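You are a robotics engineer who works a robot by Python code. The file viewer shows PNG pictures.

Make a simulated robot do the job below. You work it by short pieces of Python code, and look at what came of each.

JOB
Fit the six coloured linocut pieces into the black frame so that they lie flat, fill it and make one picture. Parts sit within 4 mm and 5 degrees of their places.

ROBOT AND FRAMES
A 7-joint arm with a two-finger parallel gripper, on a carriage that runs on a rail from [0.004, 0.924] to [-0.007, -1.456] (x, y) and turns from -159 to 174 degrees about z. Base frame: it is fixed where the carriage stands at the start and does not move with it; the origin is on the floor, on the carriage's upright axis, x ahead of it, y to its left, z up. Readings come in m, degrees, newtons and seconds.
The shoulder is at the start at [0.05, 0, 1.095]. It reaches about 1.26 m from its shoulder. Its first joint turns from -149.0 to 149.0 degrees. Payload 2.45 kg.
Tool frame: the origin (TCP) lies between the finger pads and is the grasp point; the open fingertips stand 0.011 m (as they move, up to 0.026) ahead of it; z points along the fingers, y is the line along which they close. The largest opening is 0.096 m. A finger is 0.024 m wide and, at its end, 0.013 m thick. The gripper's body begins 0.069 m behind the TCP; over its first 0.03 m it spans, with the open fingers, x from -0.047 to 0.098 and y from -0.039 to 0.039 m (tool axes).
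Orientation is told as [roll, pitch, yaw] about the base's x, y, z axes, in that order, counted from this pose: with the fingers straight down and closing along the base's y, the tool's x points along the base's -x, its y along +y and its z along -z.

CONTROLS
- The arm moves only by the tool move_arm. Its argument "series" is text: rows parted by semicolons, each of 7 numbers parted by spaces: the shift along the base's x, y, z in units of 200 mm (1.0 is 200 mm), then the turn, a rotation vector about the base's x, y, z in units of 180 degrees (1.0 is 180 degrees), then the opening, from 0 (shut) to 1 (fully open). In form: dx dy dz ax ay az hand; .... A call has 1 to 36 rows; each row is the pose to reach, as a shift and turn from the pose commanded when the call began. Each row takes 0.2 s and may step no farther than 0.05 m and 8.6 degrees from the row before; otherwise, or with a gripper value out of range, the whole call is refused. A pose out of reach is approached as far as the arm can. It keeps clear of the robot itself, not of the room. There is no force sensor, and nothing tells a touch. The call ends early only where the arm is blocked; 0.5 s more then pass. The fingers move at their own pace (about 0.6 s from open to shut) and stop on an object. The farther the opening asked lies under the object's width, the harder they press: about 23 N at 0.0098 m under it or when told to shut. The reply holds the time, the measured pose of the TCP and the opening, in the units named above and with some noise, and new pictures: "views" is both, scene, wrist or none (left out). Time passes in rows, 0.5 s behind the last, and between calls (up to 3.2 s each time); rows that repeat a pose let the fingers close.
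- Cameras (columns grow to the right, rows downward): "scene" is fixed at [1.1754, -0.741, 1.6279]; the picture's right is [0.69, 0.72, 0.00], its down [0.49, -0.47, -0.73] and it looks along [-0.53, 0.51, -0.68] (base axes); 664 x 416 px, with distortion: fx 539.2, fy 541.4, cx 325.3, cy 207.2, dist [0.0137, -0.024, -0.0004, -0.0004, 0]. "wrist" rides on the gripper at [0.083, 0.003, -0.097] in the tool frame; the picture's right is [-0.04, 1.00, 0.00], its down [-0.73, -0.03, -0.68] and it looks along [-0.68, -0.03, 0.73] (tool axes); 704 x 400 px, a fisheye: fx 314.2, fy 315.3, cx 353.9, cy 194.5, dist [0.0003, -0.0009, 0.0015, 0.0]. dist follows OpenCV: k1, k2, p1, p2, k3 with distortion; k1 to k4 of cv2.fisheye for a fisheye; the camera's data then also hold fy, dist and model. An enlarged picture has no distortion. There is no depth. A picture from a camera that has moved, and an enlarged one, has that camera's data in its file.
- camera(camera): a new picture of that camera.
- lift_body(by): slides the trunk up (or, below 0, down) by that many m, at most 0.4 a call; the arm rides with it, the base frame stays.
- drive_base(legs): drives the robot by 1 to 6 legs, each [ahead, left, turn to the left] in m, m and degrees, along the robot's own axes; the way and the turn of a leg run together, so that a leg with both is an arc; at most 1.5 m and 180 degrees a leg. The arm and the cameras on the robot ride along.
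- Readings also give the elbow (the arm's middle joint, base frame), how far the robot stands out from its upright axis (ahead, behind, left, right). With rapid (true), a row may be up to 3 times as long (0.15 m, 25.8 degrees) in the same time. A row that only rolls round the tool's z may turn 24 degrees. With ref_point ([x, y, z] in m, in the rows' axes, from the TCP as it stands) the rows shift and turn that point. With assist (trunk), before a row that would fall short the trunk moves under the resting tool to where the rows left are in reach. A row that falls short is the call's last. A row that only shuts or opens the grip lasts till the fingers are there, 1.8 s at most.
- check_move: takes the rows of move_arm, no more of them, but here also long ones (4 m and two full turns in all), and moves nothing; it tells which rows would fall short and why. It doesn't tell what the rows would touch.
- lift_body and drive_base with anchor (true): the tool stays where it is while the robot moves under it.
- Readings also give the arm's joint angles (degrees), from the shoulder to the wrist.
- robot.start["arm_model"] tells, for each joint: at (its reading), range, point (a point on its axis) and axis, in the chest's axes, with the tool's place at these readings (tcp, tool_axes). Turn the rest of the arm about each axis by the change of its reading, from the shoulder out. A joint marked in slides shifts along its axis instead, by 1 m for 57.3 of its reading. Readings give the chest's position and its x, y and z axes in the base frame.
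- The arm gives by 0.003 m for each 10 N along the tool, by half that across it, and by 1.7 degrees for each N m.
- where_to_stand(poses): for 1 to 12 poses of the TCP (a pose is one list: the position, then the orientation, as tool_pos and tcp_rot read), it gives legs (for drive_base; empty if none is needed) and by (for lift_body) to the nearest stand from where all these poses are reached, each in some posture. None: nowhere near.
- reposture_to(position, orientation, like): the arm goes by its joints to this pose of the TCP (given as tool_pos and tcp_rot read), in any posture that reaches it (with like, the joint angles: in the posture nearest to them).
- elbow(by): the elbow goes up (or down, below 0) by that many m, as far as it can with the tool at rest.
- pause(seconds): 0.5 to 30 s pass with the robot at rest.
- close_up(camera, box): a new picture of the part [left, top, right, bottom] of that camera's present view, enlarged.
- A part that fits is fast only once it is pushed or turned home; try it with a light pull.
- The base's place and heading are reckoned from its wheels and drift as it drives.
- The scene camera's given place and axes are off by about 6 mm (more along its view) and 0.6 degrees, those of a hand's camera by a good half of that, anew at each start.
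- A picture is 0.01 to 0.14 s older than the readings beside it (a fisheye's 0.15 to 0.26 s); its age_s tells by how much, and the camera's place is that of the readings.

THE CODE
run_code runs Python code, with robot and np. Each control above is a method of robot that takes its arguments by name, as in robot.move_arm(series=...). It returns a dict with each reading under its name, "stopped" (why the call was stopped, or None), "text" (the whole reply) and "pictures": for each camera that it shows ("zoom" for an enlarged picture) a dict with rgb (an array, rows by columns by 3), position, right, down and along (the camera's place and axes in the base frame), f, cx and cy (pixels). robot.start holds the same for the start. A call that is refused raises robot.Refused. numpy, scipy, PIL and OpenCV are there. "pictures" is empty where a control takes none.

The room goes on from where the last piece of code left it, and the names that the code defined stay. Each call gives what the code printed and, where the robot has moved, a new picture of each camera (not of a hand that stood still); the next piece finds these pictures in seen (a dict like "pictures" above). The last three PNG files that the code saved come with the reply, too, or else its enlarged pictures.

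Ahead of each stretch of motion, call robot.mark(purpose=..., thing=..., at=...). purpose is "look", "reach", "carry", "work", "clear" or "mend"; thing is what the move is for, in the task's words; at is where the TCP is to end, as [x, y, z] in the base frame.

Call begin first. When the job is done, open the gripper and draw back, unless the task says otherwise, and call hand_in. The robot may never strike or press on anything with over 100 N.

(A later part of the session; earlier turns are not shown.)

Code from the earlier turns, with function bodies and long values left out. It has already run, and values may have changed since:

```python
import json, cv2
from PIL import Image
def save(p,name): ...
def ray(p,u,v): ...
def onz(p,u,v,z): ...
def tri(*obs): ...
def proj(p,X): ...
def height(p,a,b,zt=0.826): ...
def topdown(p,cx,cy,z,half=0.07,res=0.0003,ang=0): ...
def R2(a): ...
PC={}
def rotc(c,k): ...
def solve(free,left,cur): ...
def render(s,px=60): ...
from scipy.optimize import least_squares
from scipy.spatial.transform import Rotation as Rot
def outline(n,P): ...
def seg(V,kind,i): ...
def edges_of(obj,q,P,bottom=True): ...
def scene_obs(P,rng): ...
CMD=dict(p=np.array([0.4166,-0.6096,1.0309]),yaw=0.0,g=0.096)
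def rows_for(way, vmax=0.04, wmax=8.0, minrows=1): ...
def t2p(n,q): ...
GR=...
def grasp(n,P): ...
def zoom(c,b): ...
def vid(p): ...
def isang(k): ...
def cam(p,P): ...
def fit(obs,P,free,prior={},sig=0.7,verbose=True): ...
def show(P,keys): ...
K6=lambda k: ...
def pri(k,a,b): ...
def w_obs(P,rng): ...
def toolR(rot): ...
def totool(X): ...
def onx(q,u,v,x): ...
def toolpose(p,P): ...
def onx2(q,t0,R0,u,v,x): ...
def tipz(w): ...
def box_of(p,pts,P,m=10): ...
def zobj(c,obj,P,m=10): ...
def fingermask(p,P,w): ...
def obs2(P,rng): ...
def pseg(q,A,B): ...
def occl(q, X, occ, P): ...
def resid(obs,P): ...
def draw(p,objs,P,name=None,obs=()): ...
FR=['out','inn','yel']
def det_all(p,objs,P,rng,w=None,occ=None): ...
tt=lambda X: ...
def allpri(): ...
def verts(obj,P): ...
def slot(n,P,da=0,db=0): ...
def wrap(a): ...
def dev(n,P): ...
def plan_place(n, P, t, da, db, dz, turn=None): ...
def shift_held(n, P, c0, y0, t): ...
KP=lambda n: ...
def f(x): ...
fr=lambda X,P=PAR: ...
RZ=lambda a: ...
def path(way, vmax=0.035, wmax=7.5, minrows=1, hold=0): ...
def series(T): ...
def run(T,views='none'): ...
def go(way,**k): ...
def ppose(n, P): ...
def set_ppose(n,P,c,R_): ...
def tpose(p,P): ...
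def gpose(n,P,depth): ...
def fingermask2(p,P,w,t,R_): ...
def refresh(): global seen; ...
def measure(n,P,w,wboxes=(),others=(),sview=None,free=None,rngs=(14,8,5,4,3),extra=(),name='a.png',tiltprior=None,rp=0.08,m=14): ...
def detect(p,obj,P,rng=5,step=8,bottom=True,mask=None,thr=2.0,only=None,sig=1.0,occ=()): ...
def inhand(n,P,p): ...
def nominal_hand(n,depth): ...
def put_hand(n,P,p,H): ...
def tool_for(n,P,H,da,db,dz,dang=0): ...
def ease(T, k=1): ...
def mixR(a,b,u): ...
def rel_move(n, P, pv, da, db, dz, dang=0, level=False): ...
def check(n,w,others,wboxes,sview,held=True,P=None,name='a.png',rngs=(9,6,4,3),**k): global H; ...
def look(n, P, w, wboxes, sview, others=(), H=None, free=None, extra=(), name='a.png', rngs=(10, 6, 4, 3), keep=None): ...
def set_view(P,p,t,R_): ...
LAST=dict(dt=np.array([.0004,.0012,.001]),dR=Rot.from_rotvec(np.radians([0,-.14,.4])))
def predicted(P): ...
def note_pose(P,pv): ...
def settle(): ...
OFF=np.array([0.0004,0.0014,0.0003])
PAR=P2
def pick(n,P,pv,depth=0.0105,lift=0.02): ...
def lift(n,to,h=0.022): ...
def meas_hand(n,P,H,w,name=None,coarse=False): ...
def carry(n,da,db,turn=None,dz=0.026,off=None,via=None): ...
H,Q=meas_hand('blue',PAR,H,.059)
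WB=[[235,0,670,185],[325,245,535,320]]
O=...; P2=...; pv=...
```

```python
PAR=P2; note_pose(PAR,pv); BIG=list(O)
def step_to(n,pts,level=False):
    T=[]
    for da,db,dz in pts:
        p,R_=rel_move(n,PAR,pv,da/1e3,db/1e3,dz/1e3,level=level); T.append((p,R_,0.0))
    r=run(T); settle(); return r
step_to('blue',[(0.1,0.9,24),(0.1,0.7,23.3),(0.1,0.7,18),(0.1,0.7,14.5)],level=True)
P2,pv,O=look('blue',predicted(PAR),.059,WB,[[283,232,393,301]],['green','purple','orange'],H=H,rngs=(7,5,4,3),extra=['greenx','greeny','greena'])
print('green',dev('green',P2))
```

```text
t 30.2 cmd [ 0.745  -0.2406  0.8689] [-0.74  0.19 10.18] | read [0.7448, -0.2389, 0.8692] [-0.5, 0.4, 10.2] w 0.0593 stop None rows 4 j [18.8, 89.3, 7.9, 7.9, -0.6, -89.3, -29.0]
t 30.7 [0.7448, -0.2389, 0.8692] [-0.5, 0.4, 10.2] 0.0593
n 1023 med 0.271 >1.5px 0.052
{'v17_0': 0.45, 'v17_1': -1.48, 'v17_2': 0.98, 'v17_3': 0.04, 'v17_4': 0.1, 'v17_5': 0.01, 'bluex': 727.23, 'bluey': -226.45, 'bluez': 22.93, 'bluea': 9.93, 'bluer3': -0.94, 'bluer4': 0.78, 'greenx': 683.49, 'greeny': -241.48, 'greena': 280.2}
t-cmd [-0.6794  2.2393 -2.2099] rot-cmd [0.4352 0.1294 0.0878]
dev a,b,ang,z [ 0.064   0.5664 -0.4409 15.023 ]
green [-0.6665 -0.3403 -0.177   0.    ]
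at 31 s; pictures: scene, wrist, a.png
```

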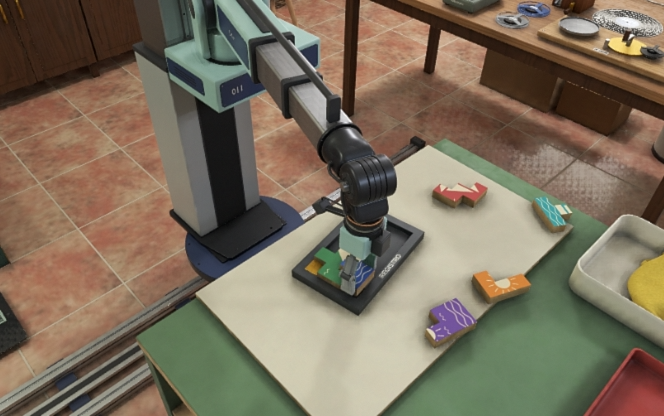

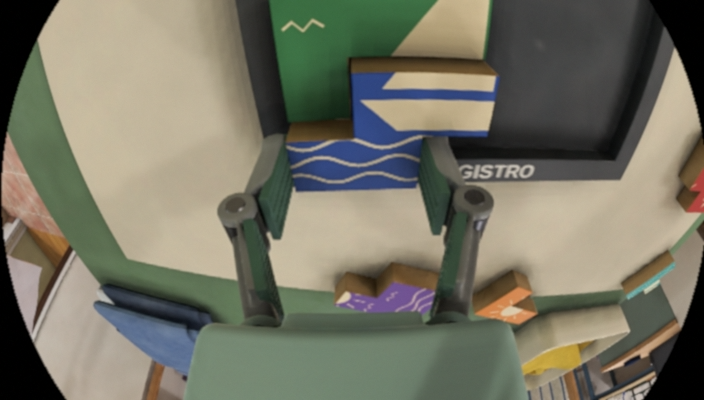

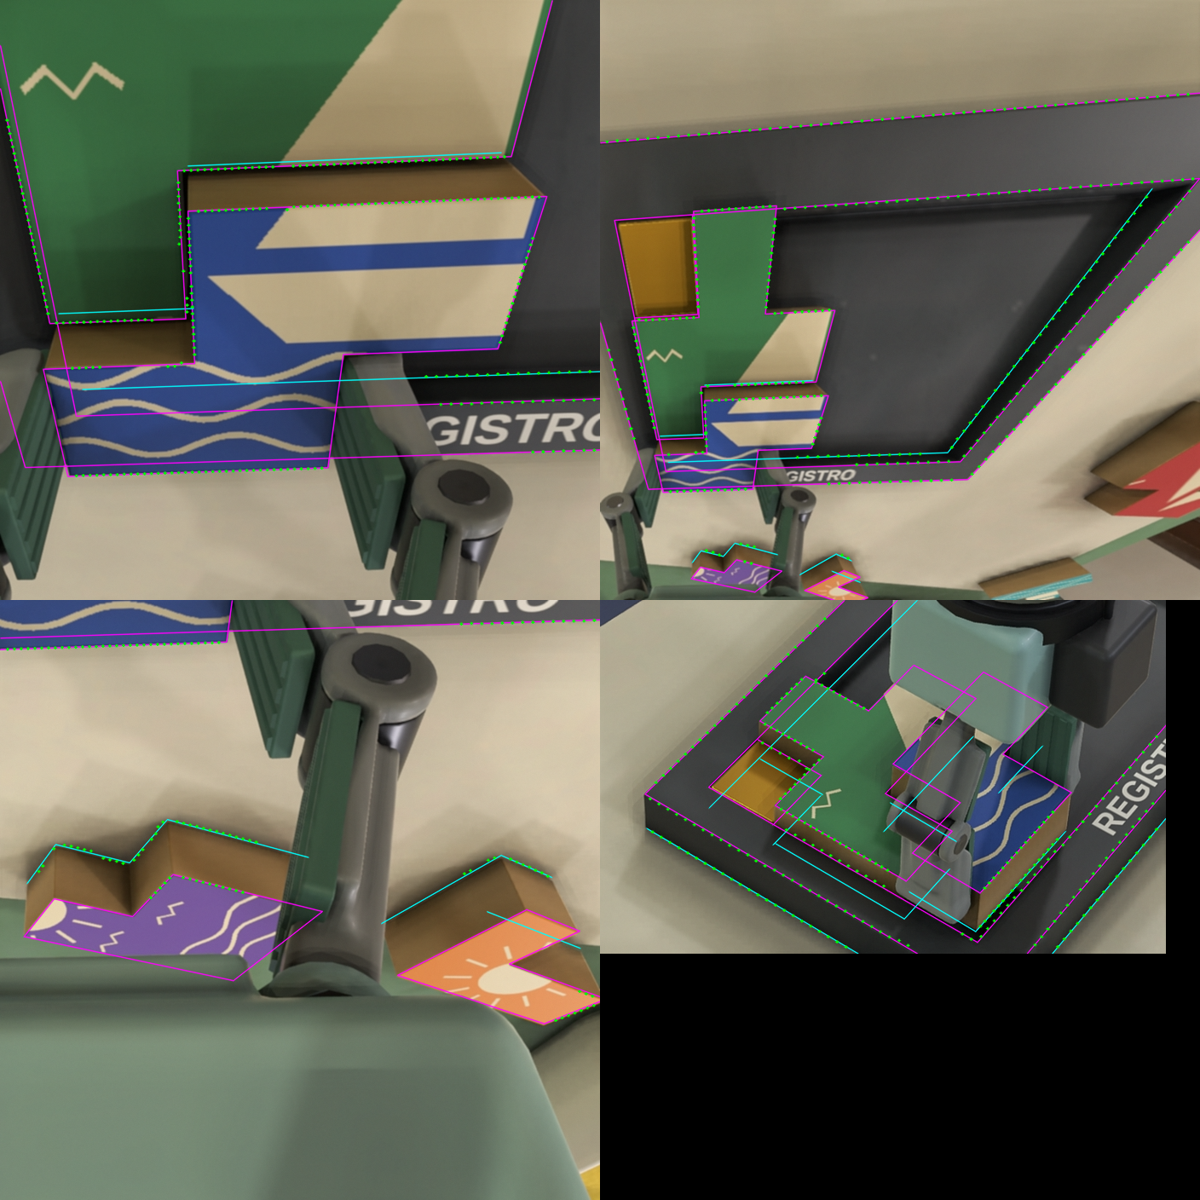

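```python
def fit(obs,P,free,prior={},sig=0.7,verbose=True,post=None):
    sc=np.array([1.0 if isang(k) else 1e-3 for k in free]); x0=np.array([P.get(k,0.0) for k in free])/sc
    def mk(x):
        Q=dict(P);Q.update(zip(free,(x+x0)*sc)); return post(Q) if post else Q
    def f(x):
        Q=mk(x); r=np.concatenate(resid(obs,Q)); r=np.sign(r)*np.sqrt(np.log1p((r/sig)**2))*sig
        return np.r_[r,[(Q[k]-m)/s_ for k,(m,s_) in prior.items() if k in free]]
    s_=least_squares(f,0*x0,max_nfev=40,ftol=1e-5,xtol=1e-5); Q=mk(s_.x); r=np.concatenate(resid(obs,Q))
    if verbose: print('n',len(r),'med',np.median(abs(r)).round(3),'>1.5px',(abs(r)>1.5).mean().round(3))
    return Q
def look(n,P,w,wboxes,sview,others=(),H=None,extra=(),name='a.png',rngs=(7,5,4,3)):
    Q=put_hand(n,P,seen['wrist'],H) if H is not None else dict(P)
    V=([zobj('wrist',n,Q,m=14)] if n else [])+[zoom('wrist',b) for b in wboxes]; v=vid(V[0]); objs=([n] if n else [])+FR+list(others)
    S_=[zoom('scene',b) for b in sview]; occ=[x for x in objs if x!='inn']
    pr=pri(v,.0015,.08); post=(lambda Q:put_hand(n,Q,V[0],H)) if H is not None else None
    for k in extra: pr[k]=(P[k],1.0 if isang(k) else .001)
    for it,rng in enumerate(rngs):
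        last=it>=len(rngs)-2; ob=objs if H is None else objs[1:]
        O=sum([det_all(p,ob,Q,max(3,int(round(rng*min(1,p['f']/1000)))),w,occ=occ) for p in V],[])
        if not last: O=[o for o in O if o['kind']=='t']
        if last:
            t,e=toolpose(V[0],Q)
            for p in S_:
                mk=fingermask2(p,Q,w,t,toolR(e))
                for k in objs: O+=detect(p,k,Q,rng=rng if k==n else 3,mask=mk,thr=1.0 if k in FR else 2.0,occ=occ)
        Q=fit(O,Q,K6(v)+(list(extra) if last else []),pr if last else pri(v,.002,0.03),sig=0.7 if last else 2,verbose=it==len(rngs)-1,post=post)
    show(Q,K6(v)+(KP(n)[4:] if n else []))
    ims=[draw(p,objs,Q,obs=O) for p in V+S_]; ims=[np.pad(i,((0,704-i.shape[0]),(0,704-i.shape[1]),(0,0))) for i in ims]
    if len(ims)%2: ims.append(ims[0]*0)
    im=Image.fromarray(np.vstack([np.hstack(ims[i:i+2]) for i in range(0,len(ims),2)])); im.thumbnail((1200,1200)); im.save(name)
    t,R_=tpose(V[0],Q); print('t-cmd',(t-CMD['p'])*1000,'rot-cmd',np.degrees((R_*CMD['R'].inv()).as_rotvec()))
    for k in objs:
        if k in PC and np.abs(dev(k,Q)[:2]).max()<15: print(k,'dev a,b,ang,z',dev(k,Q).round(2))
    return Q,V[0],O
def fingermask2(p,P,w,t,R_):
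    q=cam(p,P); m=np.zeros(p['rgb'].shape[:2],np.uint8); tz=tipz(w); bx=[]
    for sg in(-1,1):
        bx.append([(x,sg*y,z) for x in(-.0125,.0125) for y in(w/2-.0005,w/2+.014) for z in(tz+.0005,tz-.046)])
        bx.append([(x,sg*y,z) for x in(-.014,.014) for y in(w/2+.002,w/2+.024) for z in(tz-.035,tz-.057)])
        bx.append([(x,sg*y,z) for x in(-.014,.014) for y,z in[(w/2+.002,tz-.05),(w/2+.022,tz-.05),(.014,-.07),(.036,-.07)]])
    bx.append([(x,y,z) for x in(-.022,.022) for y in(-.039,.039) for z in(-.069,-.25)])
    bx.append([(x,y,z) for x in(-.05,0) for y in(-.018,.018) for z in(-.075,-.13)])
    bx.append([(x,y,z) for x in(.0,.1) for y in(-.022,.022) for z in(-.095,-.13)])
    for b in bx:
        uv=proj(q,t+np.array(b)@R_.T); cv2.fillConvexPoly(m,cv2.convexHull(np.clip(uv,-5e3,5e3).astype(np.int32)),1)
    return cv2.dilate(m,np.ones((7,7),np.uint8))
XP=lambda *ns:[n+k for n in ns for k in 'xya']
P2,pv,O=look('blue',P2,.059,WB,[[305,232,415,315]],['green','purple','orange'],H=H,extra=XP('green'))
```

```text
n 848 med 0.272 >1.5px 0.038
{'v17_0': 0.5, 'v17_1': -1.41, 'v17_2': 1.02, 'v17_3': 0.06, 'v17_4': 0.11, 'v17_5': -0.01, 'bluer3': 0.23, 'bluer4': 0.18}
t-cmd [-0.6425  2.3047 -2.2164] rot-cmd [0.4265 0.1438 0.1013]
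blue dev a,b,ang,z [ 0.67  0.8   0.12 14.11]
green dev a,b,ang,z [-0.62 -0.3  -0.16  0.  ]
at 31 s; pictures: a.png
```

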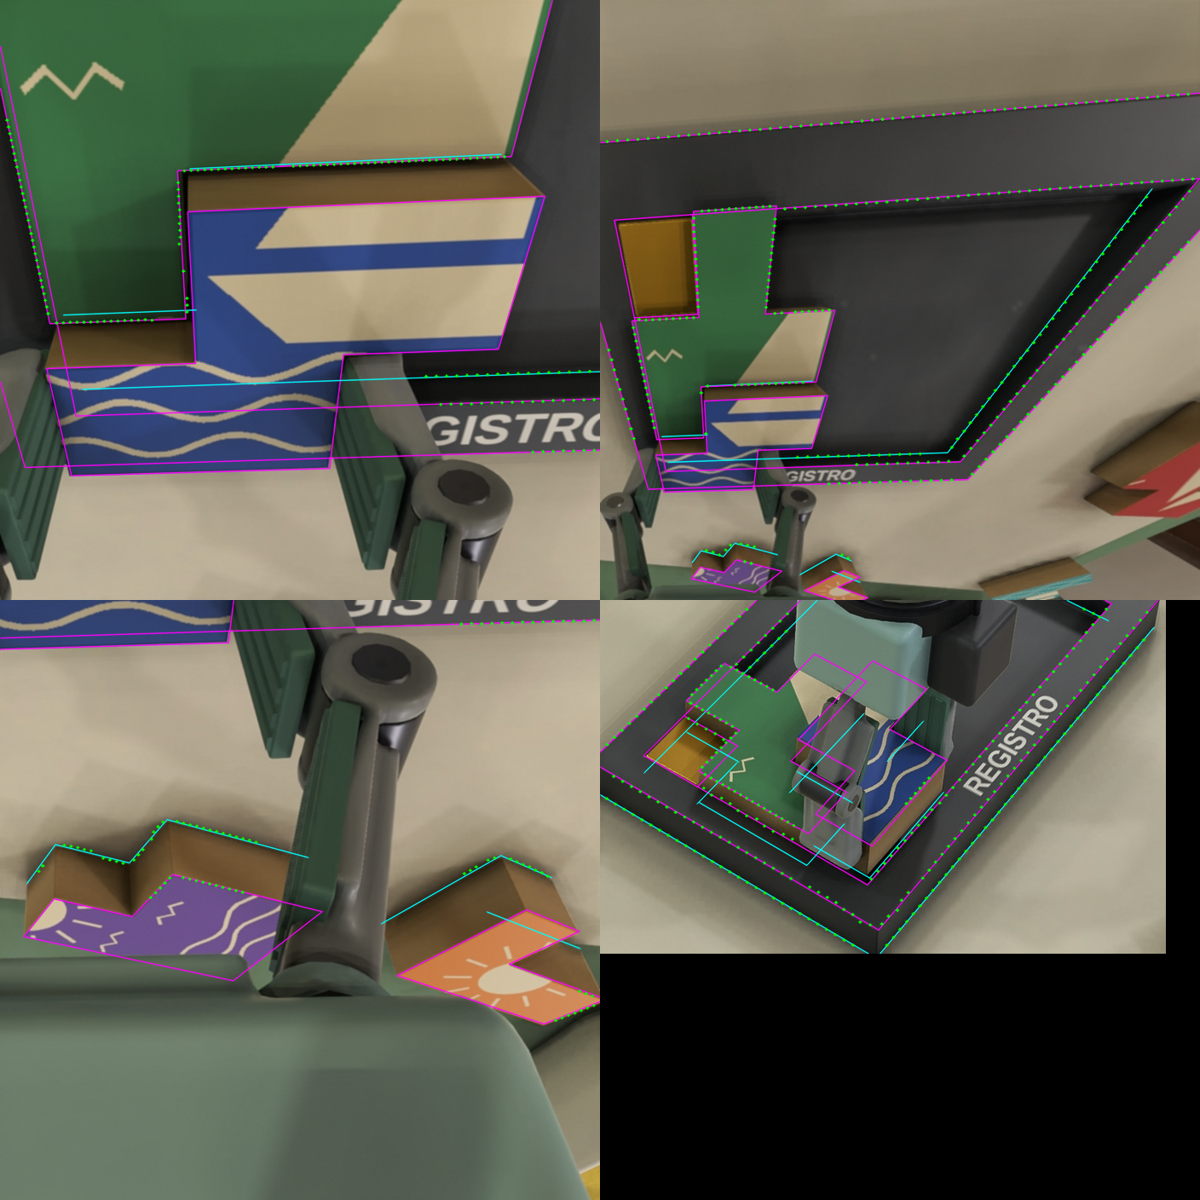

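```python
p=zoom('scene',[325,250,395,305]); t,e=toolpose(pv,P2); mk=fingermask2(p,P2,.059,t,toolR(e))
O1=detect(p,'blue',P2,rng=5,thr=2.0,occ=['blue','green','out'],mask=mk)
im=draw(p,['blue','inn'],P2,obs=O1); im2=np.asarray(p['rgb']).astype(np.uint8).copy(); im[mk>0]=im[mk>0]*0.75
Image.fromarray(np.hstack([im,im2])).save('a.png'); print([(o['kind'],o['i'],r_.mean().round(2)) for o,r_ in zip(O1,resid(O1,P2))],p['f'])
```

```text
[('b', 2, np.float64(-0.9)), ('t', 3, np.float64(-3.86)), ('b', 3, np.float64(-1.8))] 4086.1
at 31 s; pictures: a.png
```

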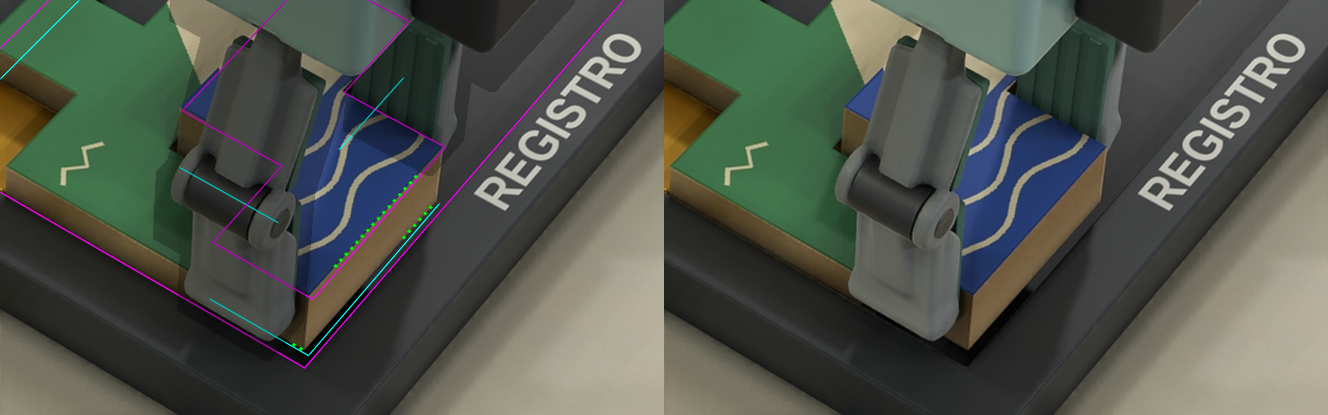

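```python
def look(n,P,w,wboxes,sview,others=(),H=None,extra=(),name='a.png',rngs=(7,5,5,4,3)):
    Q=put_hand(n,P,seen['wrist'],H) if H is not None else dict(P)
    V=([zobj('wrist',n,Q,m=14)] if n else [])+[zoom('wrist',b) for b in wboxes]; v=vid(V[0]); objs=([n] if n else [])+FR+list(others)
    S_=[zoom('scene',b) for b in sview]; occ=[x for x in objs if x!='inn']; hk=['h0','h1','h2'] if H is not None else []
    for k in hk: Q[k]=0.0
    pr=pri(v,.0015,.08); post=(lambda Q:put_hand(n,Q,V[0],(H[0]+[Q[k] for k in hk],H[1]))) if H is not None else None
    for k in extra: pr[k]=(P[k],1.0 if isang(k) else .001)
    for k in hk: pr[k]=(0,.001)
    for it,rng in enumerate(rngs):
        last=it>=len(rngs)-3; ob=objs if H is None else objs[1:]
        O=sum([det_all(p,ob,Q,max(3,int(round(rng*min(1,p['f']/1000)))),w,occ=occ) for p in V],[])
        if not last: O=[o for o in O if o['kind']=='t']
        if last:
            if H is not None: O+=det_all(V[0],[n],Q,3,w,occ=occ)
            t,e=toolpose(V[0],Q)
            for p in S_:
                mk=fingermask2(p,Q,w,t,toolR(e))
                for k in objs:
                    oo=detect(p,k,Q,rng=rng+1 if k==n else 3,mask=mk,thr=1.0 if k in FR else 2.0,occ=occ,step=4 if k==n else 8); O+=oo
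        Q=fit(O,Q,K6(v)+(list(extra)+hk if last else []),pr if last else pri(v,.002,0.03),sig=(0.7 if rng<4 else 1.5) if last else 2,verbose=it==len(rngs)-1,post=post)
    show(Q,K6(v)+hk+(KP(n)[4:] if n else []))
    if n: print('scene resid',[(o['kind'],o['i'],len(r_),float(r_.mean().round(1))) for o,r_ in zip(O,resid(O,Q)) if o['obj']==n and any(o['p'] is p for p in S_)])
    ims=[draw(p,objs,Q,obs=O) for p in V+S_]; ims=[np.pad(i,((0,704-i.shape[0]),(0,704-i.shape[1]),(0,0))) for i in ims]
    if len(ims)%2: ims.append(ims[0]*0)
    im=Image.fromarray(np.vstack([np.hstack(ims[i:i+2]) for i in range(0,len(ims),2)])); im.thumbnail((1200,1200)); im.save(name)
    t,R_=tpose(V[0],Q); print('t-cmd',(t-CMD['p'])*1000,'rot-cmd',np.degrees((R_*CMD['R'].inv()).as_rotvec()))
    for k in objs:
        if k in PC and np.abs(dev(k,Q)[:2]).max()<15: print(k,'dev a,b,ang,z',dev(k,Q).round(2))
    return Q,V[0],O
P2,pv,O=look('blue',P2,.059,WB,[[290,238,400,307]],['green','purple','orange'],H=H,extra=XP('green'))
d=dev('blue',P2); assert -0.6<d[0]<0.8 and 0<d[1]<1.5
PAR=P2; note_pose(PAR,pv); H=inhand('blue',PAR,pv)
step_to('blue',[(-0.4,0.6,12.5),(-0.4,0.5,7),(-0.5,0.0,3),(-0.9,-0.7,1.8)])
P2,pv,O=look('blue',predicted(PAR),.059,WB,[[290,238,400,307]],['green','purple','orange'],H=H,extra=XP('green'))
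```

```text
n 1015 med 0.394 >1.5px 0.083
{'v17_0': 0.62, 'v17_1': -1.88, 'v17_2': 0.59, 'v17_3': -0.07, 'v17_4': 0.01, 'v17_5': 0.06, 'h0': -0.21, 'h1': -0.09, 'h2': 0.4, 'bluer3': 0.22, 'bluer4': 0.05}
scene resid [('b', 2, 3, -0.5), ('t', 3, 31, -1.0), ('b', 3, 36, -0.9)]
t-cmd [-1.0273  2.1424 -2.0233] rot-cmd [ 0.4183  0.0113 -0.0184]
blue dev a,b,ang,z [ 0.12  0.64  0.   14.65]
green dev a,b,ang,z [-0.92 -0.32 -0.26  0.  ]
t 32.2 cmd [ 0.7442 -0.2421  0.856 ] [-0.74  0.19 10.18] | read [0.7431, -0.2412, 0.8565] [-0.8, 0.2, 10.2] w 0.0593 stop None rows 4 j [18.9, 88.3, 7.8, 7.8, -0.7, -88.0, -29.1]
t 32.7 [0.7431, -0.2412, 0.8564] [-0.8, 0.1, 10.2] 0.0593
n 963 med 0.268 >1.5px 0.079
{'v18_0': 1.4, 'v18_1': -2.09, 'v18_2': 1.19, 'v18_3': -0.12, 'v18_4': 0.08, 'v18_5': -0.03, 'h0': 0.04, 'h1': 0.05, 'h2': -0.14, 'bluer3': -0.04, 'bluer4': -0.29}
scene resid [('t', 3, 31, -2.1)]
t-cmd [-0.9754  2.5906 -1.4306] rot-cmd [ 0.1523 -0.3271  0.1927]
blue dev a,b,ang,z [-0.71 -0.34  0.21  2.1 ]
green dev a,b,ang,z [-0.61 -0.33 -0.14  0.  ]
at 33 s; pictures: scene, wrist, a.png
```

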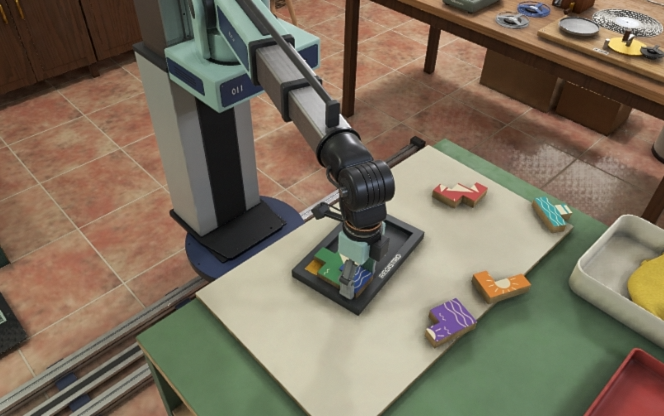

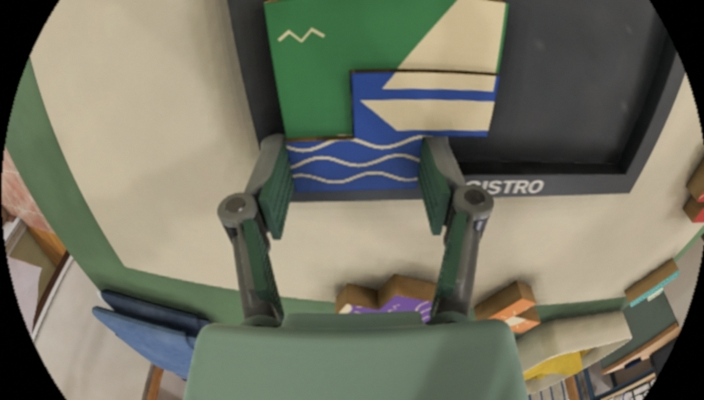

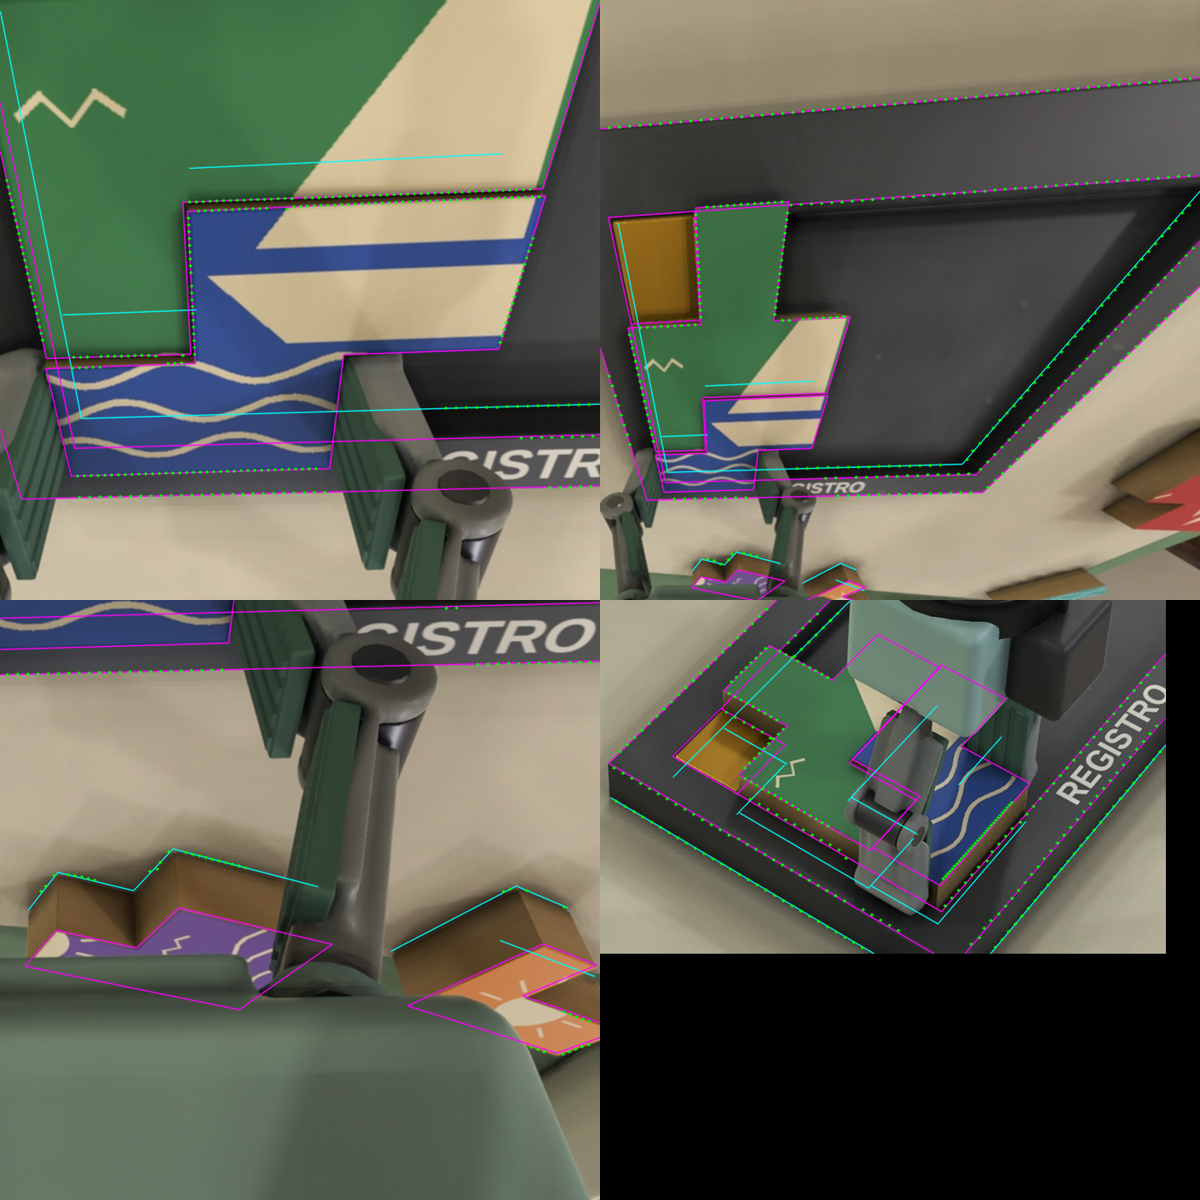

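```python
PAR=P2; note_pose(PAR,pv)
def release(n,da,db,dz,gopen,dang=0):
    global PAR
    pB,RB=rel_move(n,PAR,pv,da/1e3,db/1e3,dz/1e3,dang=dang)
    run([(pB,RB,0),(pB,RB,0)])
    robot.mark(purpose='clear',thing=n+' linocut piece',at=(pB+[0,0,0.04]).round(4).tolist())
    r=run([(pB,RB,gopen),(pB+[0,0,0.004],RB,gopen),(pB+[0,0,0.02],RB,gopen),(pB+[0,0,0.038],RB,gopen)])
    w,a=slot(n,PAR,da/1e3,db/1e3); PAR=dict(PAR); PAR.update({n+'x':w[0],n+'y':w[1],n+'a':a,n+'z':PAR['fh']-PAR['fd'],n+'r3':0,n+'r4':0})
def approach(n,gopen,turn=None,off=(0.0,0.0015,0.0)):
    gp,gR=gpose(n,PAR,0.0105); c0=CMD['p'].copy(); R0=CMD['R']; hv=gp-np.array(off)+[0,0,0.026]
    y0=R0.as_euler('xyz',degrees=True)[2]; dy=wrap(gR.as_euler('xyz',degrees=True)[2]-y0)
    if turn is not None: dy=turn+wrap(dy-turn)
    res=gR*(RZ(dy)*R0).inv(); Ru=lambda u:Rot.from_rotvec(u*res.as_rotvec())*RZ(u*dy)*R0
    xy=lambda u:c0[:2]+u*(hv[:2]-c0[:2]); zt_=max(c0[2],hv[2]+0.02)
    T=path([(np.r_[xy(0.25),zt_+0.008],Ru(0.27),gopen),(np.r_[xy(0.6),zt_+0.008],Ru(0.65),gopen),(np.r_[xy(0.93),hv[2]+0.014],Ru(0.98),gopen),(hv,gR,gopen)],vmax=0.04,wmax=8)
    T=[(p,R_,gopen) for p,R_,g in T]
    print('turn',dy,robot.check_move(series=series(T))['text'])
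    robot.mark(purpose='reach',thing=n+' linocut piece',at=gp.round(4).tolist())
    r=run(T); settle()
release('blue',-0.8,-0.9,1.1,0.072)
GR['orange']=((0.5,5.48),-90,1)
approach('orange',0.048)
```

```text
t 33.3 cmd [ 0.7442 -0.2427  0.855 ] [-0.74  0.19  9.97] | read [0.744, -0.2416, 0.8553] [-0.8, -0.1, 10.3] w 0.0593 stop None rows 2 j [19.0, 88.2, 7.8, 7.8, -0.7, -87.9, -29.2]
t 34.9 cmd [ 0.7442 -0.2427  0.893 ] [-0.74  0.19  9.97] | read [0.7447, -0.2411, 0.8938] [-0.8, 0.0, 9.7] w 0.0714 stop None rows 4 j [19.0, 91.2, 7.8, 7.8, -0.7, -90.8, -28.8]
turn 57.09385990758673 every row is in reach
t 37.1 cmd [ 0.9374 -0.0389  0.8732] [ 0.    0.   67.06] | read [0.9381, -0.0381, 0.8743] [-0.2, 0.0, 66.8] w 0.0479 stop None rows 9 j [2.5, 89.8, 12.3, 12.3, 0.0, -89.7, -69.3]
t 37.6 [0.938, -0.038, 0.8742] [-0.2, -0.1, 66.8] 0.0479
at 38 s; pictures: scene, wrist
```

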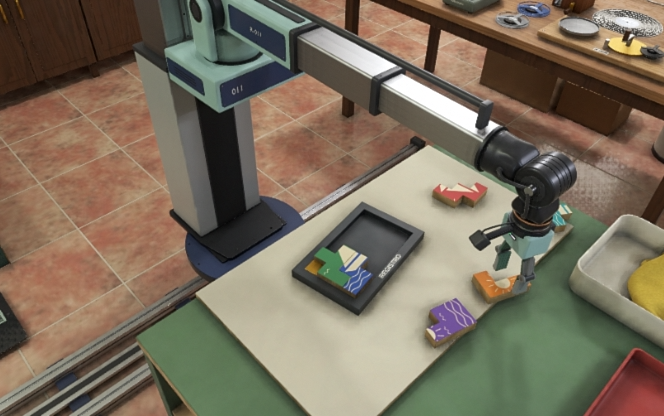

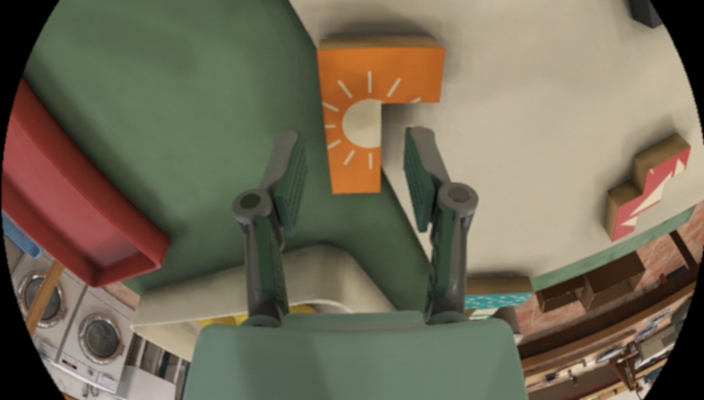

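```python
def seated(ns,P,boxes,name='b.png',zfree=False):
    S_=[zoom('scene',b) for b in boxes]; objs=FR+list(ns); Q=dict(P)
    for rng in(5,3,3):
        O=sum([det_all(p,objs,Q,rng if True else 3) for p in S_],[])
        Q=fit(O,Q,XP(*ns)+['fx','fy','fa']+([n+'z' for n in ns] if zfree else []),verbose=False)
    show(Q,['fx','fy','fa'])
    for k in ns: print(k,dev(k,Q).round(2))
    Image.fromarray(np.hstack([draw(p,objs,Q,obs=O) for p in S_])).save(name); return Q,O
P3,O3=seated(['green','blue'],PAR,[[288,238,398,307],[325,195,435,264]])
PAR=P3
LAST.update(dt=np.array([.0,.001,.0]),dR=Rot.identity())
P2,pv,O=look('orange',predicted(PAR),.048,[[590,0,700,250]],[],['red'],rngs=(14,8,5,4,3))
t,R_=tpose(pv,P2); gp,gR=gpose('orange',P2,0.0105); print('to go',(gp-t)*1000,np.degrees((gR*R_.inv()).as_rotvec()))
```

```text
{'fx': 686.76, 'fy': -173.41, 'fa': 10.39}
green [-0.89 -0.42 -0.05  0.  ]
blue [-1.36 -1.06  0.75  0.  ]
n 461 med 0.246 >1.5px 0.004
{'v19_0': -0.5, 'v19_1': 0.61, 'v19_2': 2.08, 'v19_3': 0.04, 'v19_4': 0.12, 'v19_5': 0.02, 'oranger3': 0.0, 'oranger4': 0.0}
scene resid []
t-cmd [-0.6044  2.0292 -0.2424] rot-cmd [ 0.2329  0.0798 -0.1374]
to go [  0.6044  -0.5292 -25.7576] [-0.2329 -0.0798  0.1374]
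at 38 s; pictures: b.png, a.png
```

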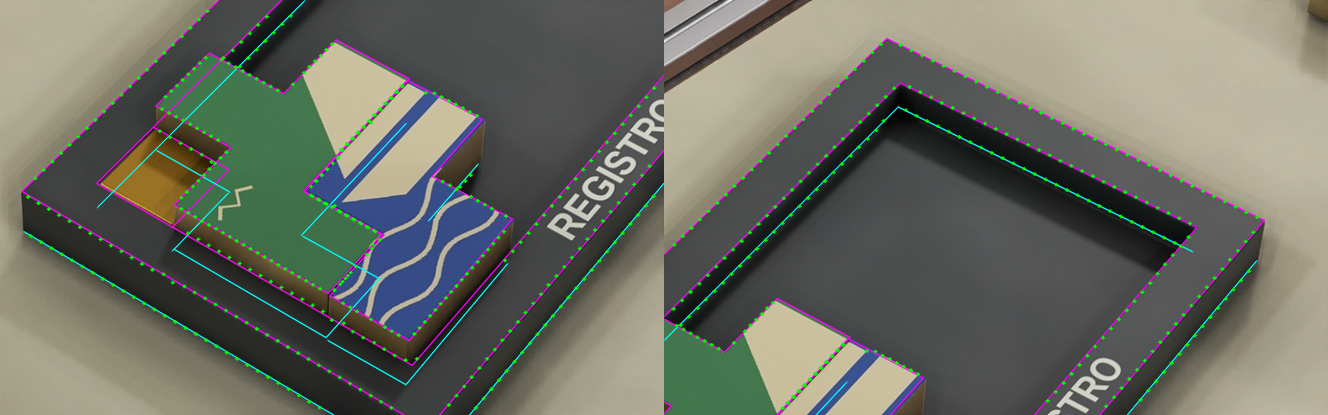

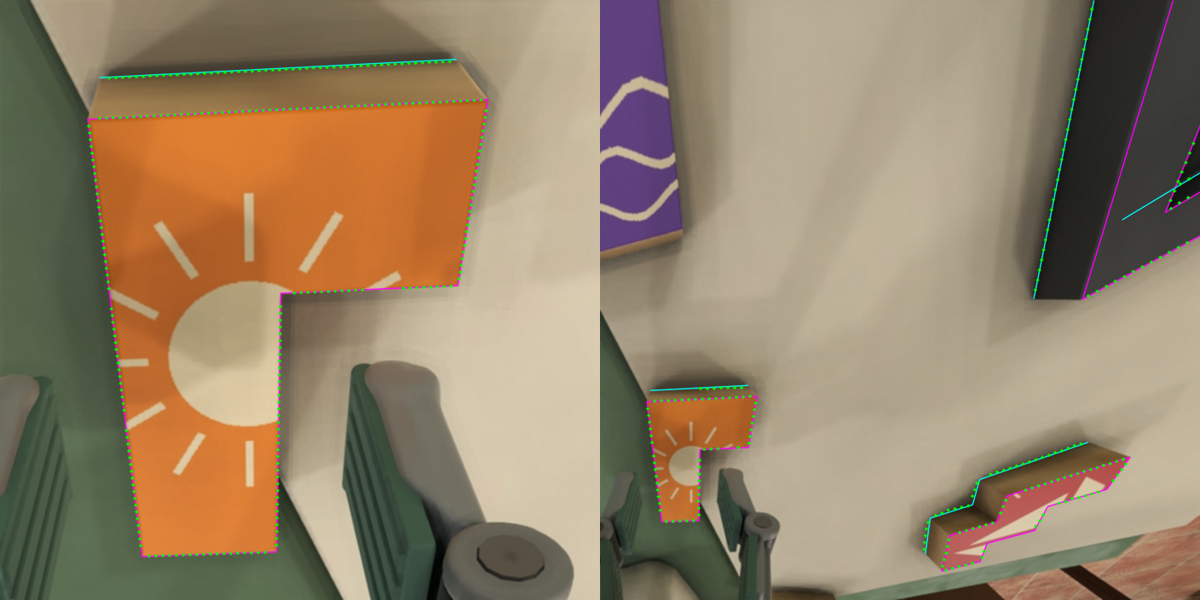

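```python
PAR=P2; note_pose(PAR,pv)
c1,R1,r=pick('orange',PAR,pv); refresh()
H,Q=meas_hand('orange',PAR,nominal_hand('orange',0.0105),.029,coarse=True)
assert 0.027<r['gripper_width']<0.031
lift('orange',tool_for('orange',PAR,H,0,0,0.001)[0])
H,Q=meas_hand('orange',PAR,H,.029,'b.png',coarse=True)
```

```text
t 39.5 cmd [ 0.938  -0.0394  0.8474] [ 0.   0.  67.2] | read [0.9383, -0.0385, 0.8495] [-0.1, -0.2, 67.4] w 0.0293 stop None rows 7 j [2.5, 88.1, 12.3, 12.3, 0.0, -88.0, -69.8]
in hand: off [-0.75 -0.18 10.53] rot [0.66 0.24 0.08] n 287 rms 0.32
t 40.7 cmd [ 0.938  -0.0394  0.8694] [ 0.   0.  67.2] | read [0.9378, -0.0386, 0.8708] [-0.1, -0.2, 67.4] w 0.0293 stop None rows 3 j [2.5, 89.5, 12.3, 12.3, 0.1, -89.3, -69.8]
in hand: off [-0.75 -0.16 10.54] rot [0.57 0.27 0.05] n 262 rms 0.23
at 41 s; pictures: scene, wrist, b.png
```

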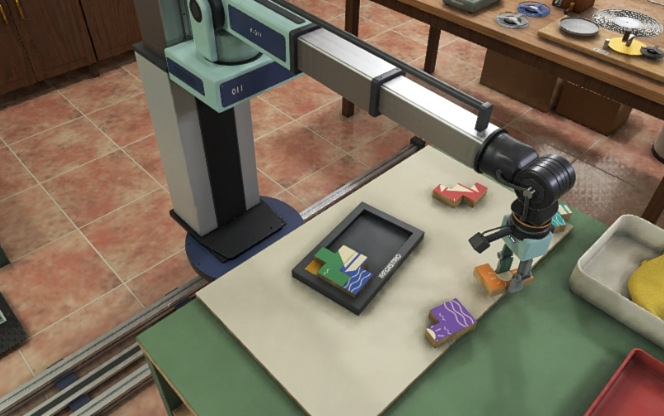

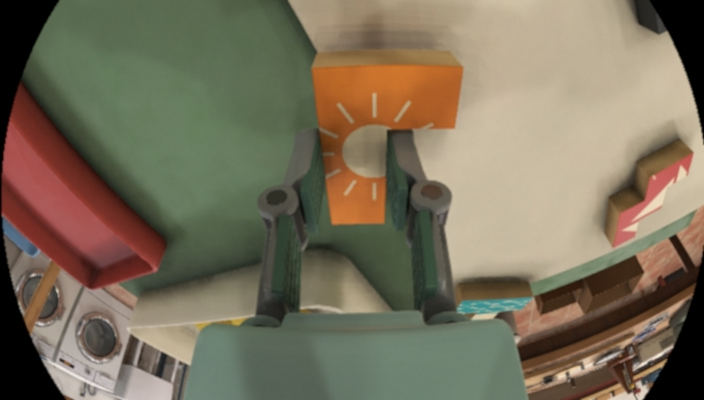

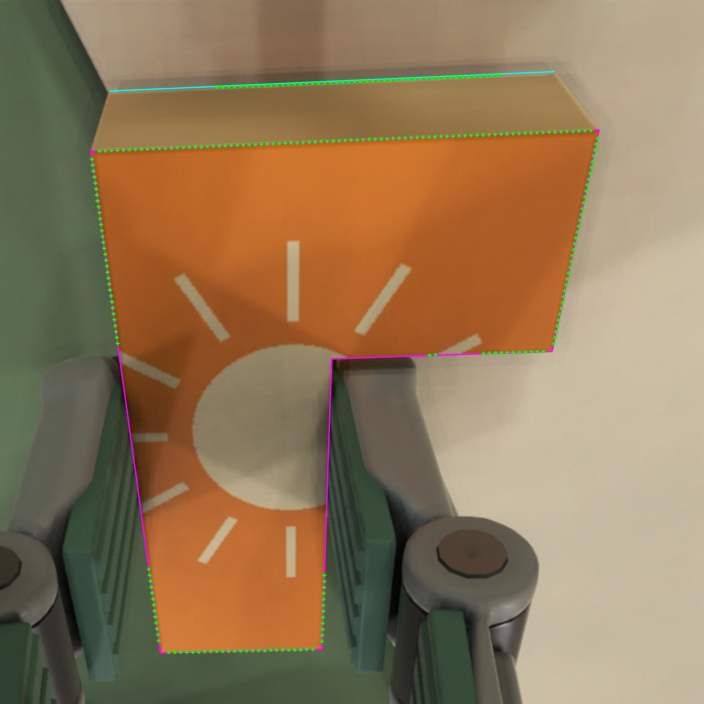

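```python
OFF=np.array([-0.0003,0.0015,0.0])
r=carry('orange',0.002,-0.002,turn=-146,dz=0.019)
H,Q=meas_hand('orange',PAR,H,.029)
```

```text
turn -146.85665560363788 rows 22
t 45.7 cmd [ 0.6348 -0.1268  0.8742] [ -0.57  -0.27 -79.66] | read [0.6349, -0.1262, 0.8741] [-0.4, -0.4, -79.8] w 0.0293 stop None rows 22 j [11.9, 89.5, 4.0, 4.0, -0.7, -89.9, 67.7]
t 46.2 [0.6349, -0.1263, 0.8743] [-0.6, -0.5, -79.6] 0.0293
in hand: off [-0.8  -0.17 10.66] rot [0.73 0.28 0.1 ] n 285 rms 0.34
at 46 s; pictures: scene, wrist, 205_zoom.png
```

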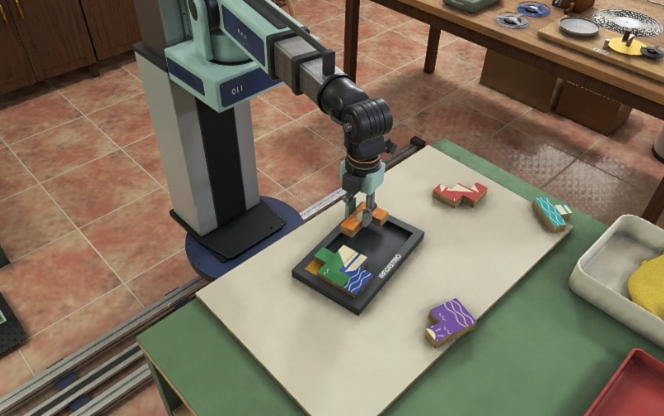

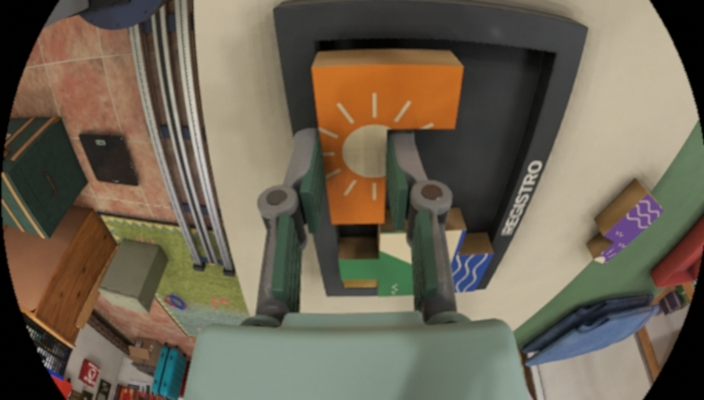

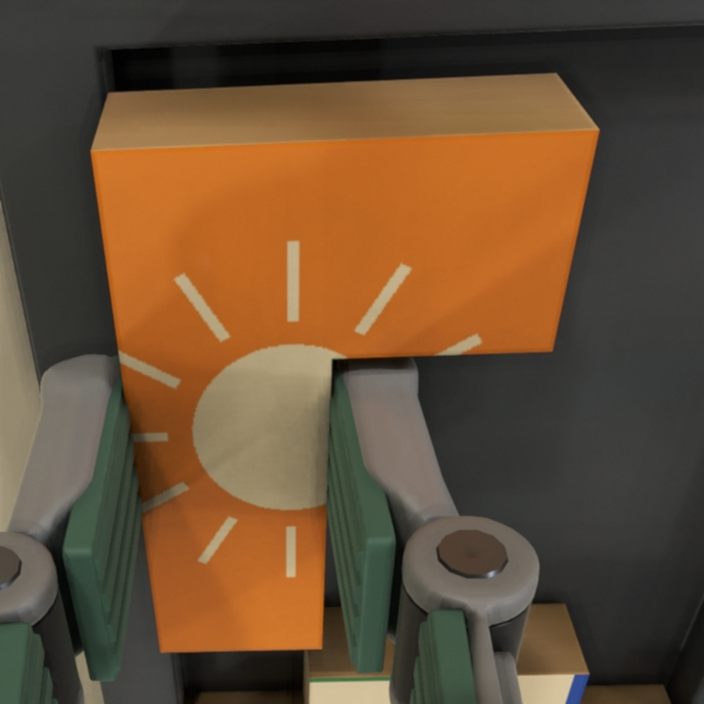

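```python
LAST.update(dt=np.array([-.0003,.0012,.0]),dR=Rot.identity())
WB=[[265,0,595,300],[580,170,670,270]]; SB=[[320,190,430,259]]
P2,pv,O=look('orange',predicted(PAR),.029,WB,SB,['green','blue','purple'],H=H,rngs=(10,6,5,4,3))
```

```text
n 1047 med 0.332 >1.5px 0.039
{'v22_0': 0.27, 'v22_1': -3.01, 'v22_2': 0.49, 'v22_3': -0.01, 'v22_4': -0.18, 'v22_5': -0.04, 'h0': 0.02, 'h1': -0.01, 'h2': -0.06, 'oranger3': -0.29, 'oranger4': -0.26}
scene resid [('t', 0, 13, -0.5), ('t', 1, 20, 0.2), ('t', 2, 17, 1.2), ('b', 2, 17, -0.4), ('t', 3, 14, 0.0), ('b', 3, 21, -0.5), ('t', 4, 6, 0.7), ('b', 4, 12, -0.5), ('t', 5, 14, 0.2), ('b', 5, 14, -0.5)]
t-cmd [-1.4539  1.1219 -2.1739] rot-cmd [-0.3205 -0.1109  0.0969]
orange dev a,b,ang,z [ 0.77 -2.21  0.15 16.84]
green dev a,b,ang,z [-0.89 -0.42 -0.05  0.  ]
blue dev a,b,ang,z [-1.36 -1.06  0.75  0.  ]
at 46 s; pictures: a.png
```

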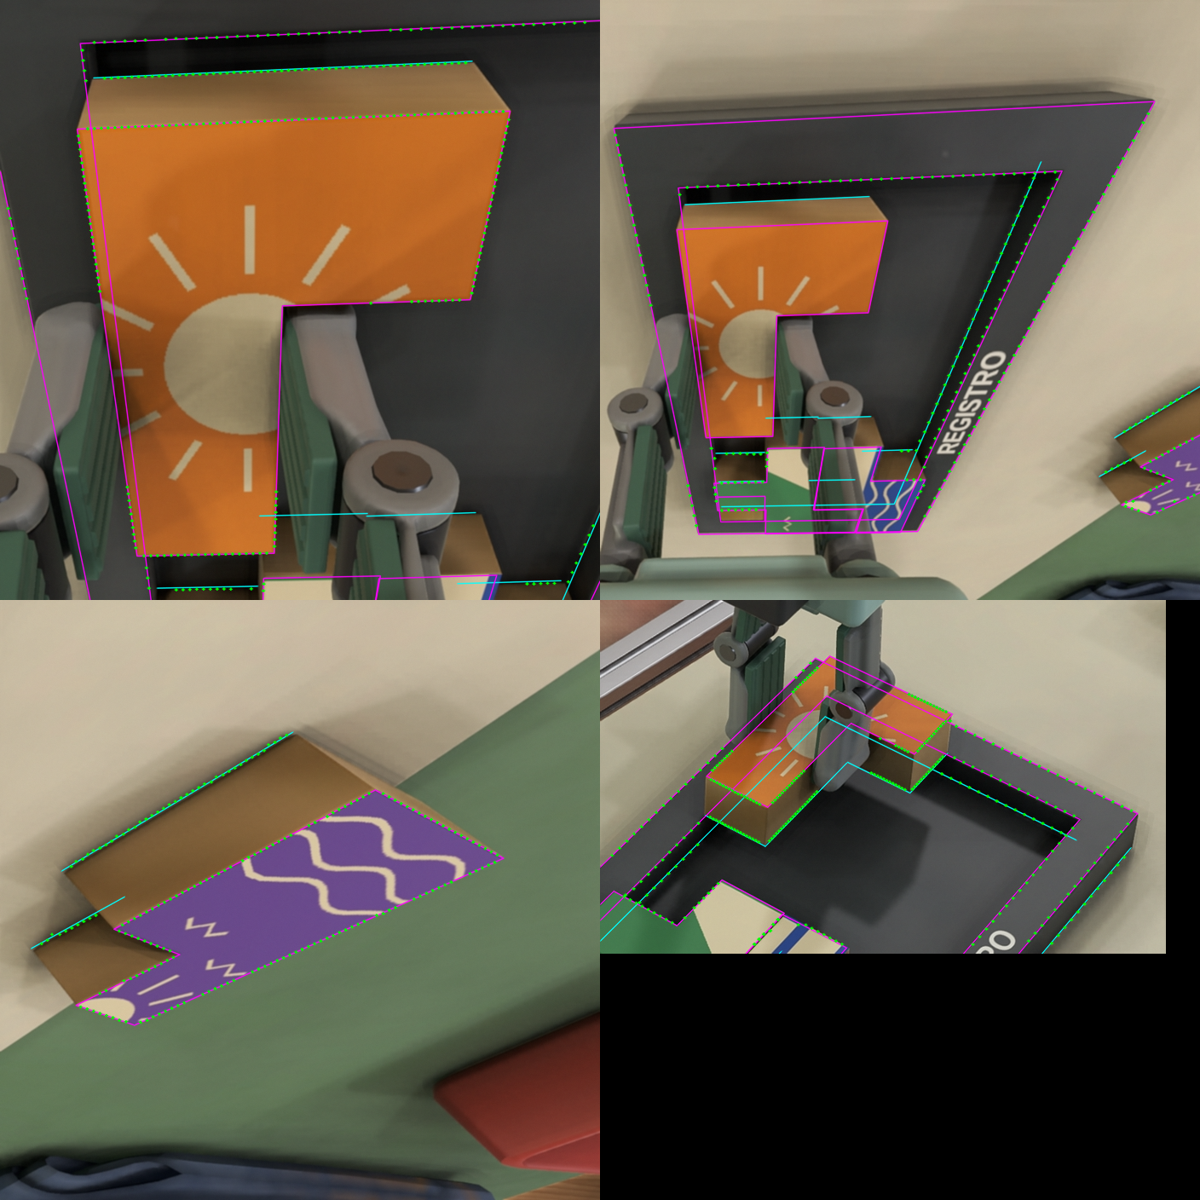

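```python
PAR=P2; note_pose(PAR,pv); H=inhand('orange',PAR,pv)
step_to('orange',[(0.7,-1.8,13),(0.5,-1.0,7),(-0.3,0.3,3),(-0.8,0.9,1.8)])
P2,pv,O=look('orange',predicted(PAR),.029,WB,SB,['green','blue','purple'],H=H,rngs=(8,6,5,4,3))
```

```text
t 47.3 cmd [ 0.6327 -0.124   0.8591] [ -0.57  -0.27 -79.81] | read [0.6316, -0.1225, 0.8598] [-0.5, -0.5, -79.8] w 0.0293 stop None rows 4 j [11.7, 88.2, 3.9, 3.9, -0.7, -88.5, 68.1]
t 47.8 [0.6315, -0.1224, 0.8597] [-0.5, -0.5, -79.8] 0.0293
n 894 med 0.217 >1.5px 0.056
{'v23_0': 0.29, 'v23_1': -2.43, 'v23_2': 0.64, 'v23_3': -0.0, 'v23_4': -0.18, 'v23_5': -0.06, 'h0': -0.09, 'h1': 0.01, 'h2': 0.08, 'oranger3': -0.31, 'oranger4': -0.35}
scene resid [('t', 0, 12, -0.9), ('t', 1, 18, 0.1), ('t', 2, 17, 1.7), ('b', 2, 17, -0.2), ('t', 3, 14, 0.0), ('b', 3, 20, -0.5), ('t', 4, 6, 1.3), ('b', 4, 11, -0.3), ('t', 5, 14, -0.1), ('b', 5, 14, -0.5)]
t-cmd [-1.3929  1.5396 -1.3047] rot-cmd [-0.339  -0.2046  0.0173]
orange dev a,b,ang,z [-0.62  1.37 -0.08  2.76]
green dev a,b,ang,z [-0.89 -0.42 -0.05  0.  ]
blue dev a,b,ang,z [-1.36 -1.06  0.75  0.  ]
at 48 s; pictures: scene, wrist, a.png
```

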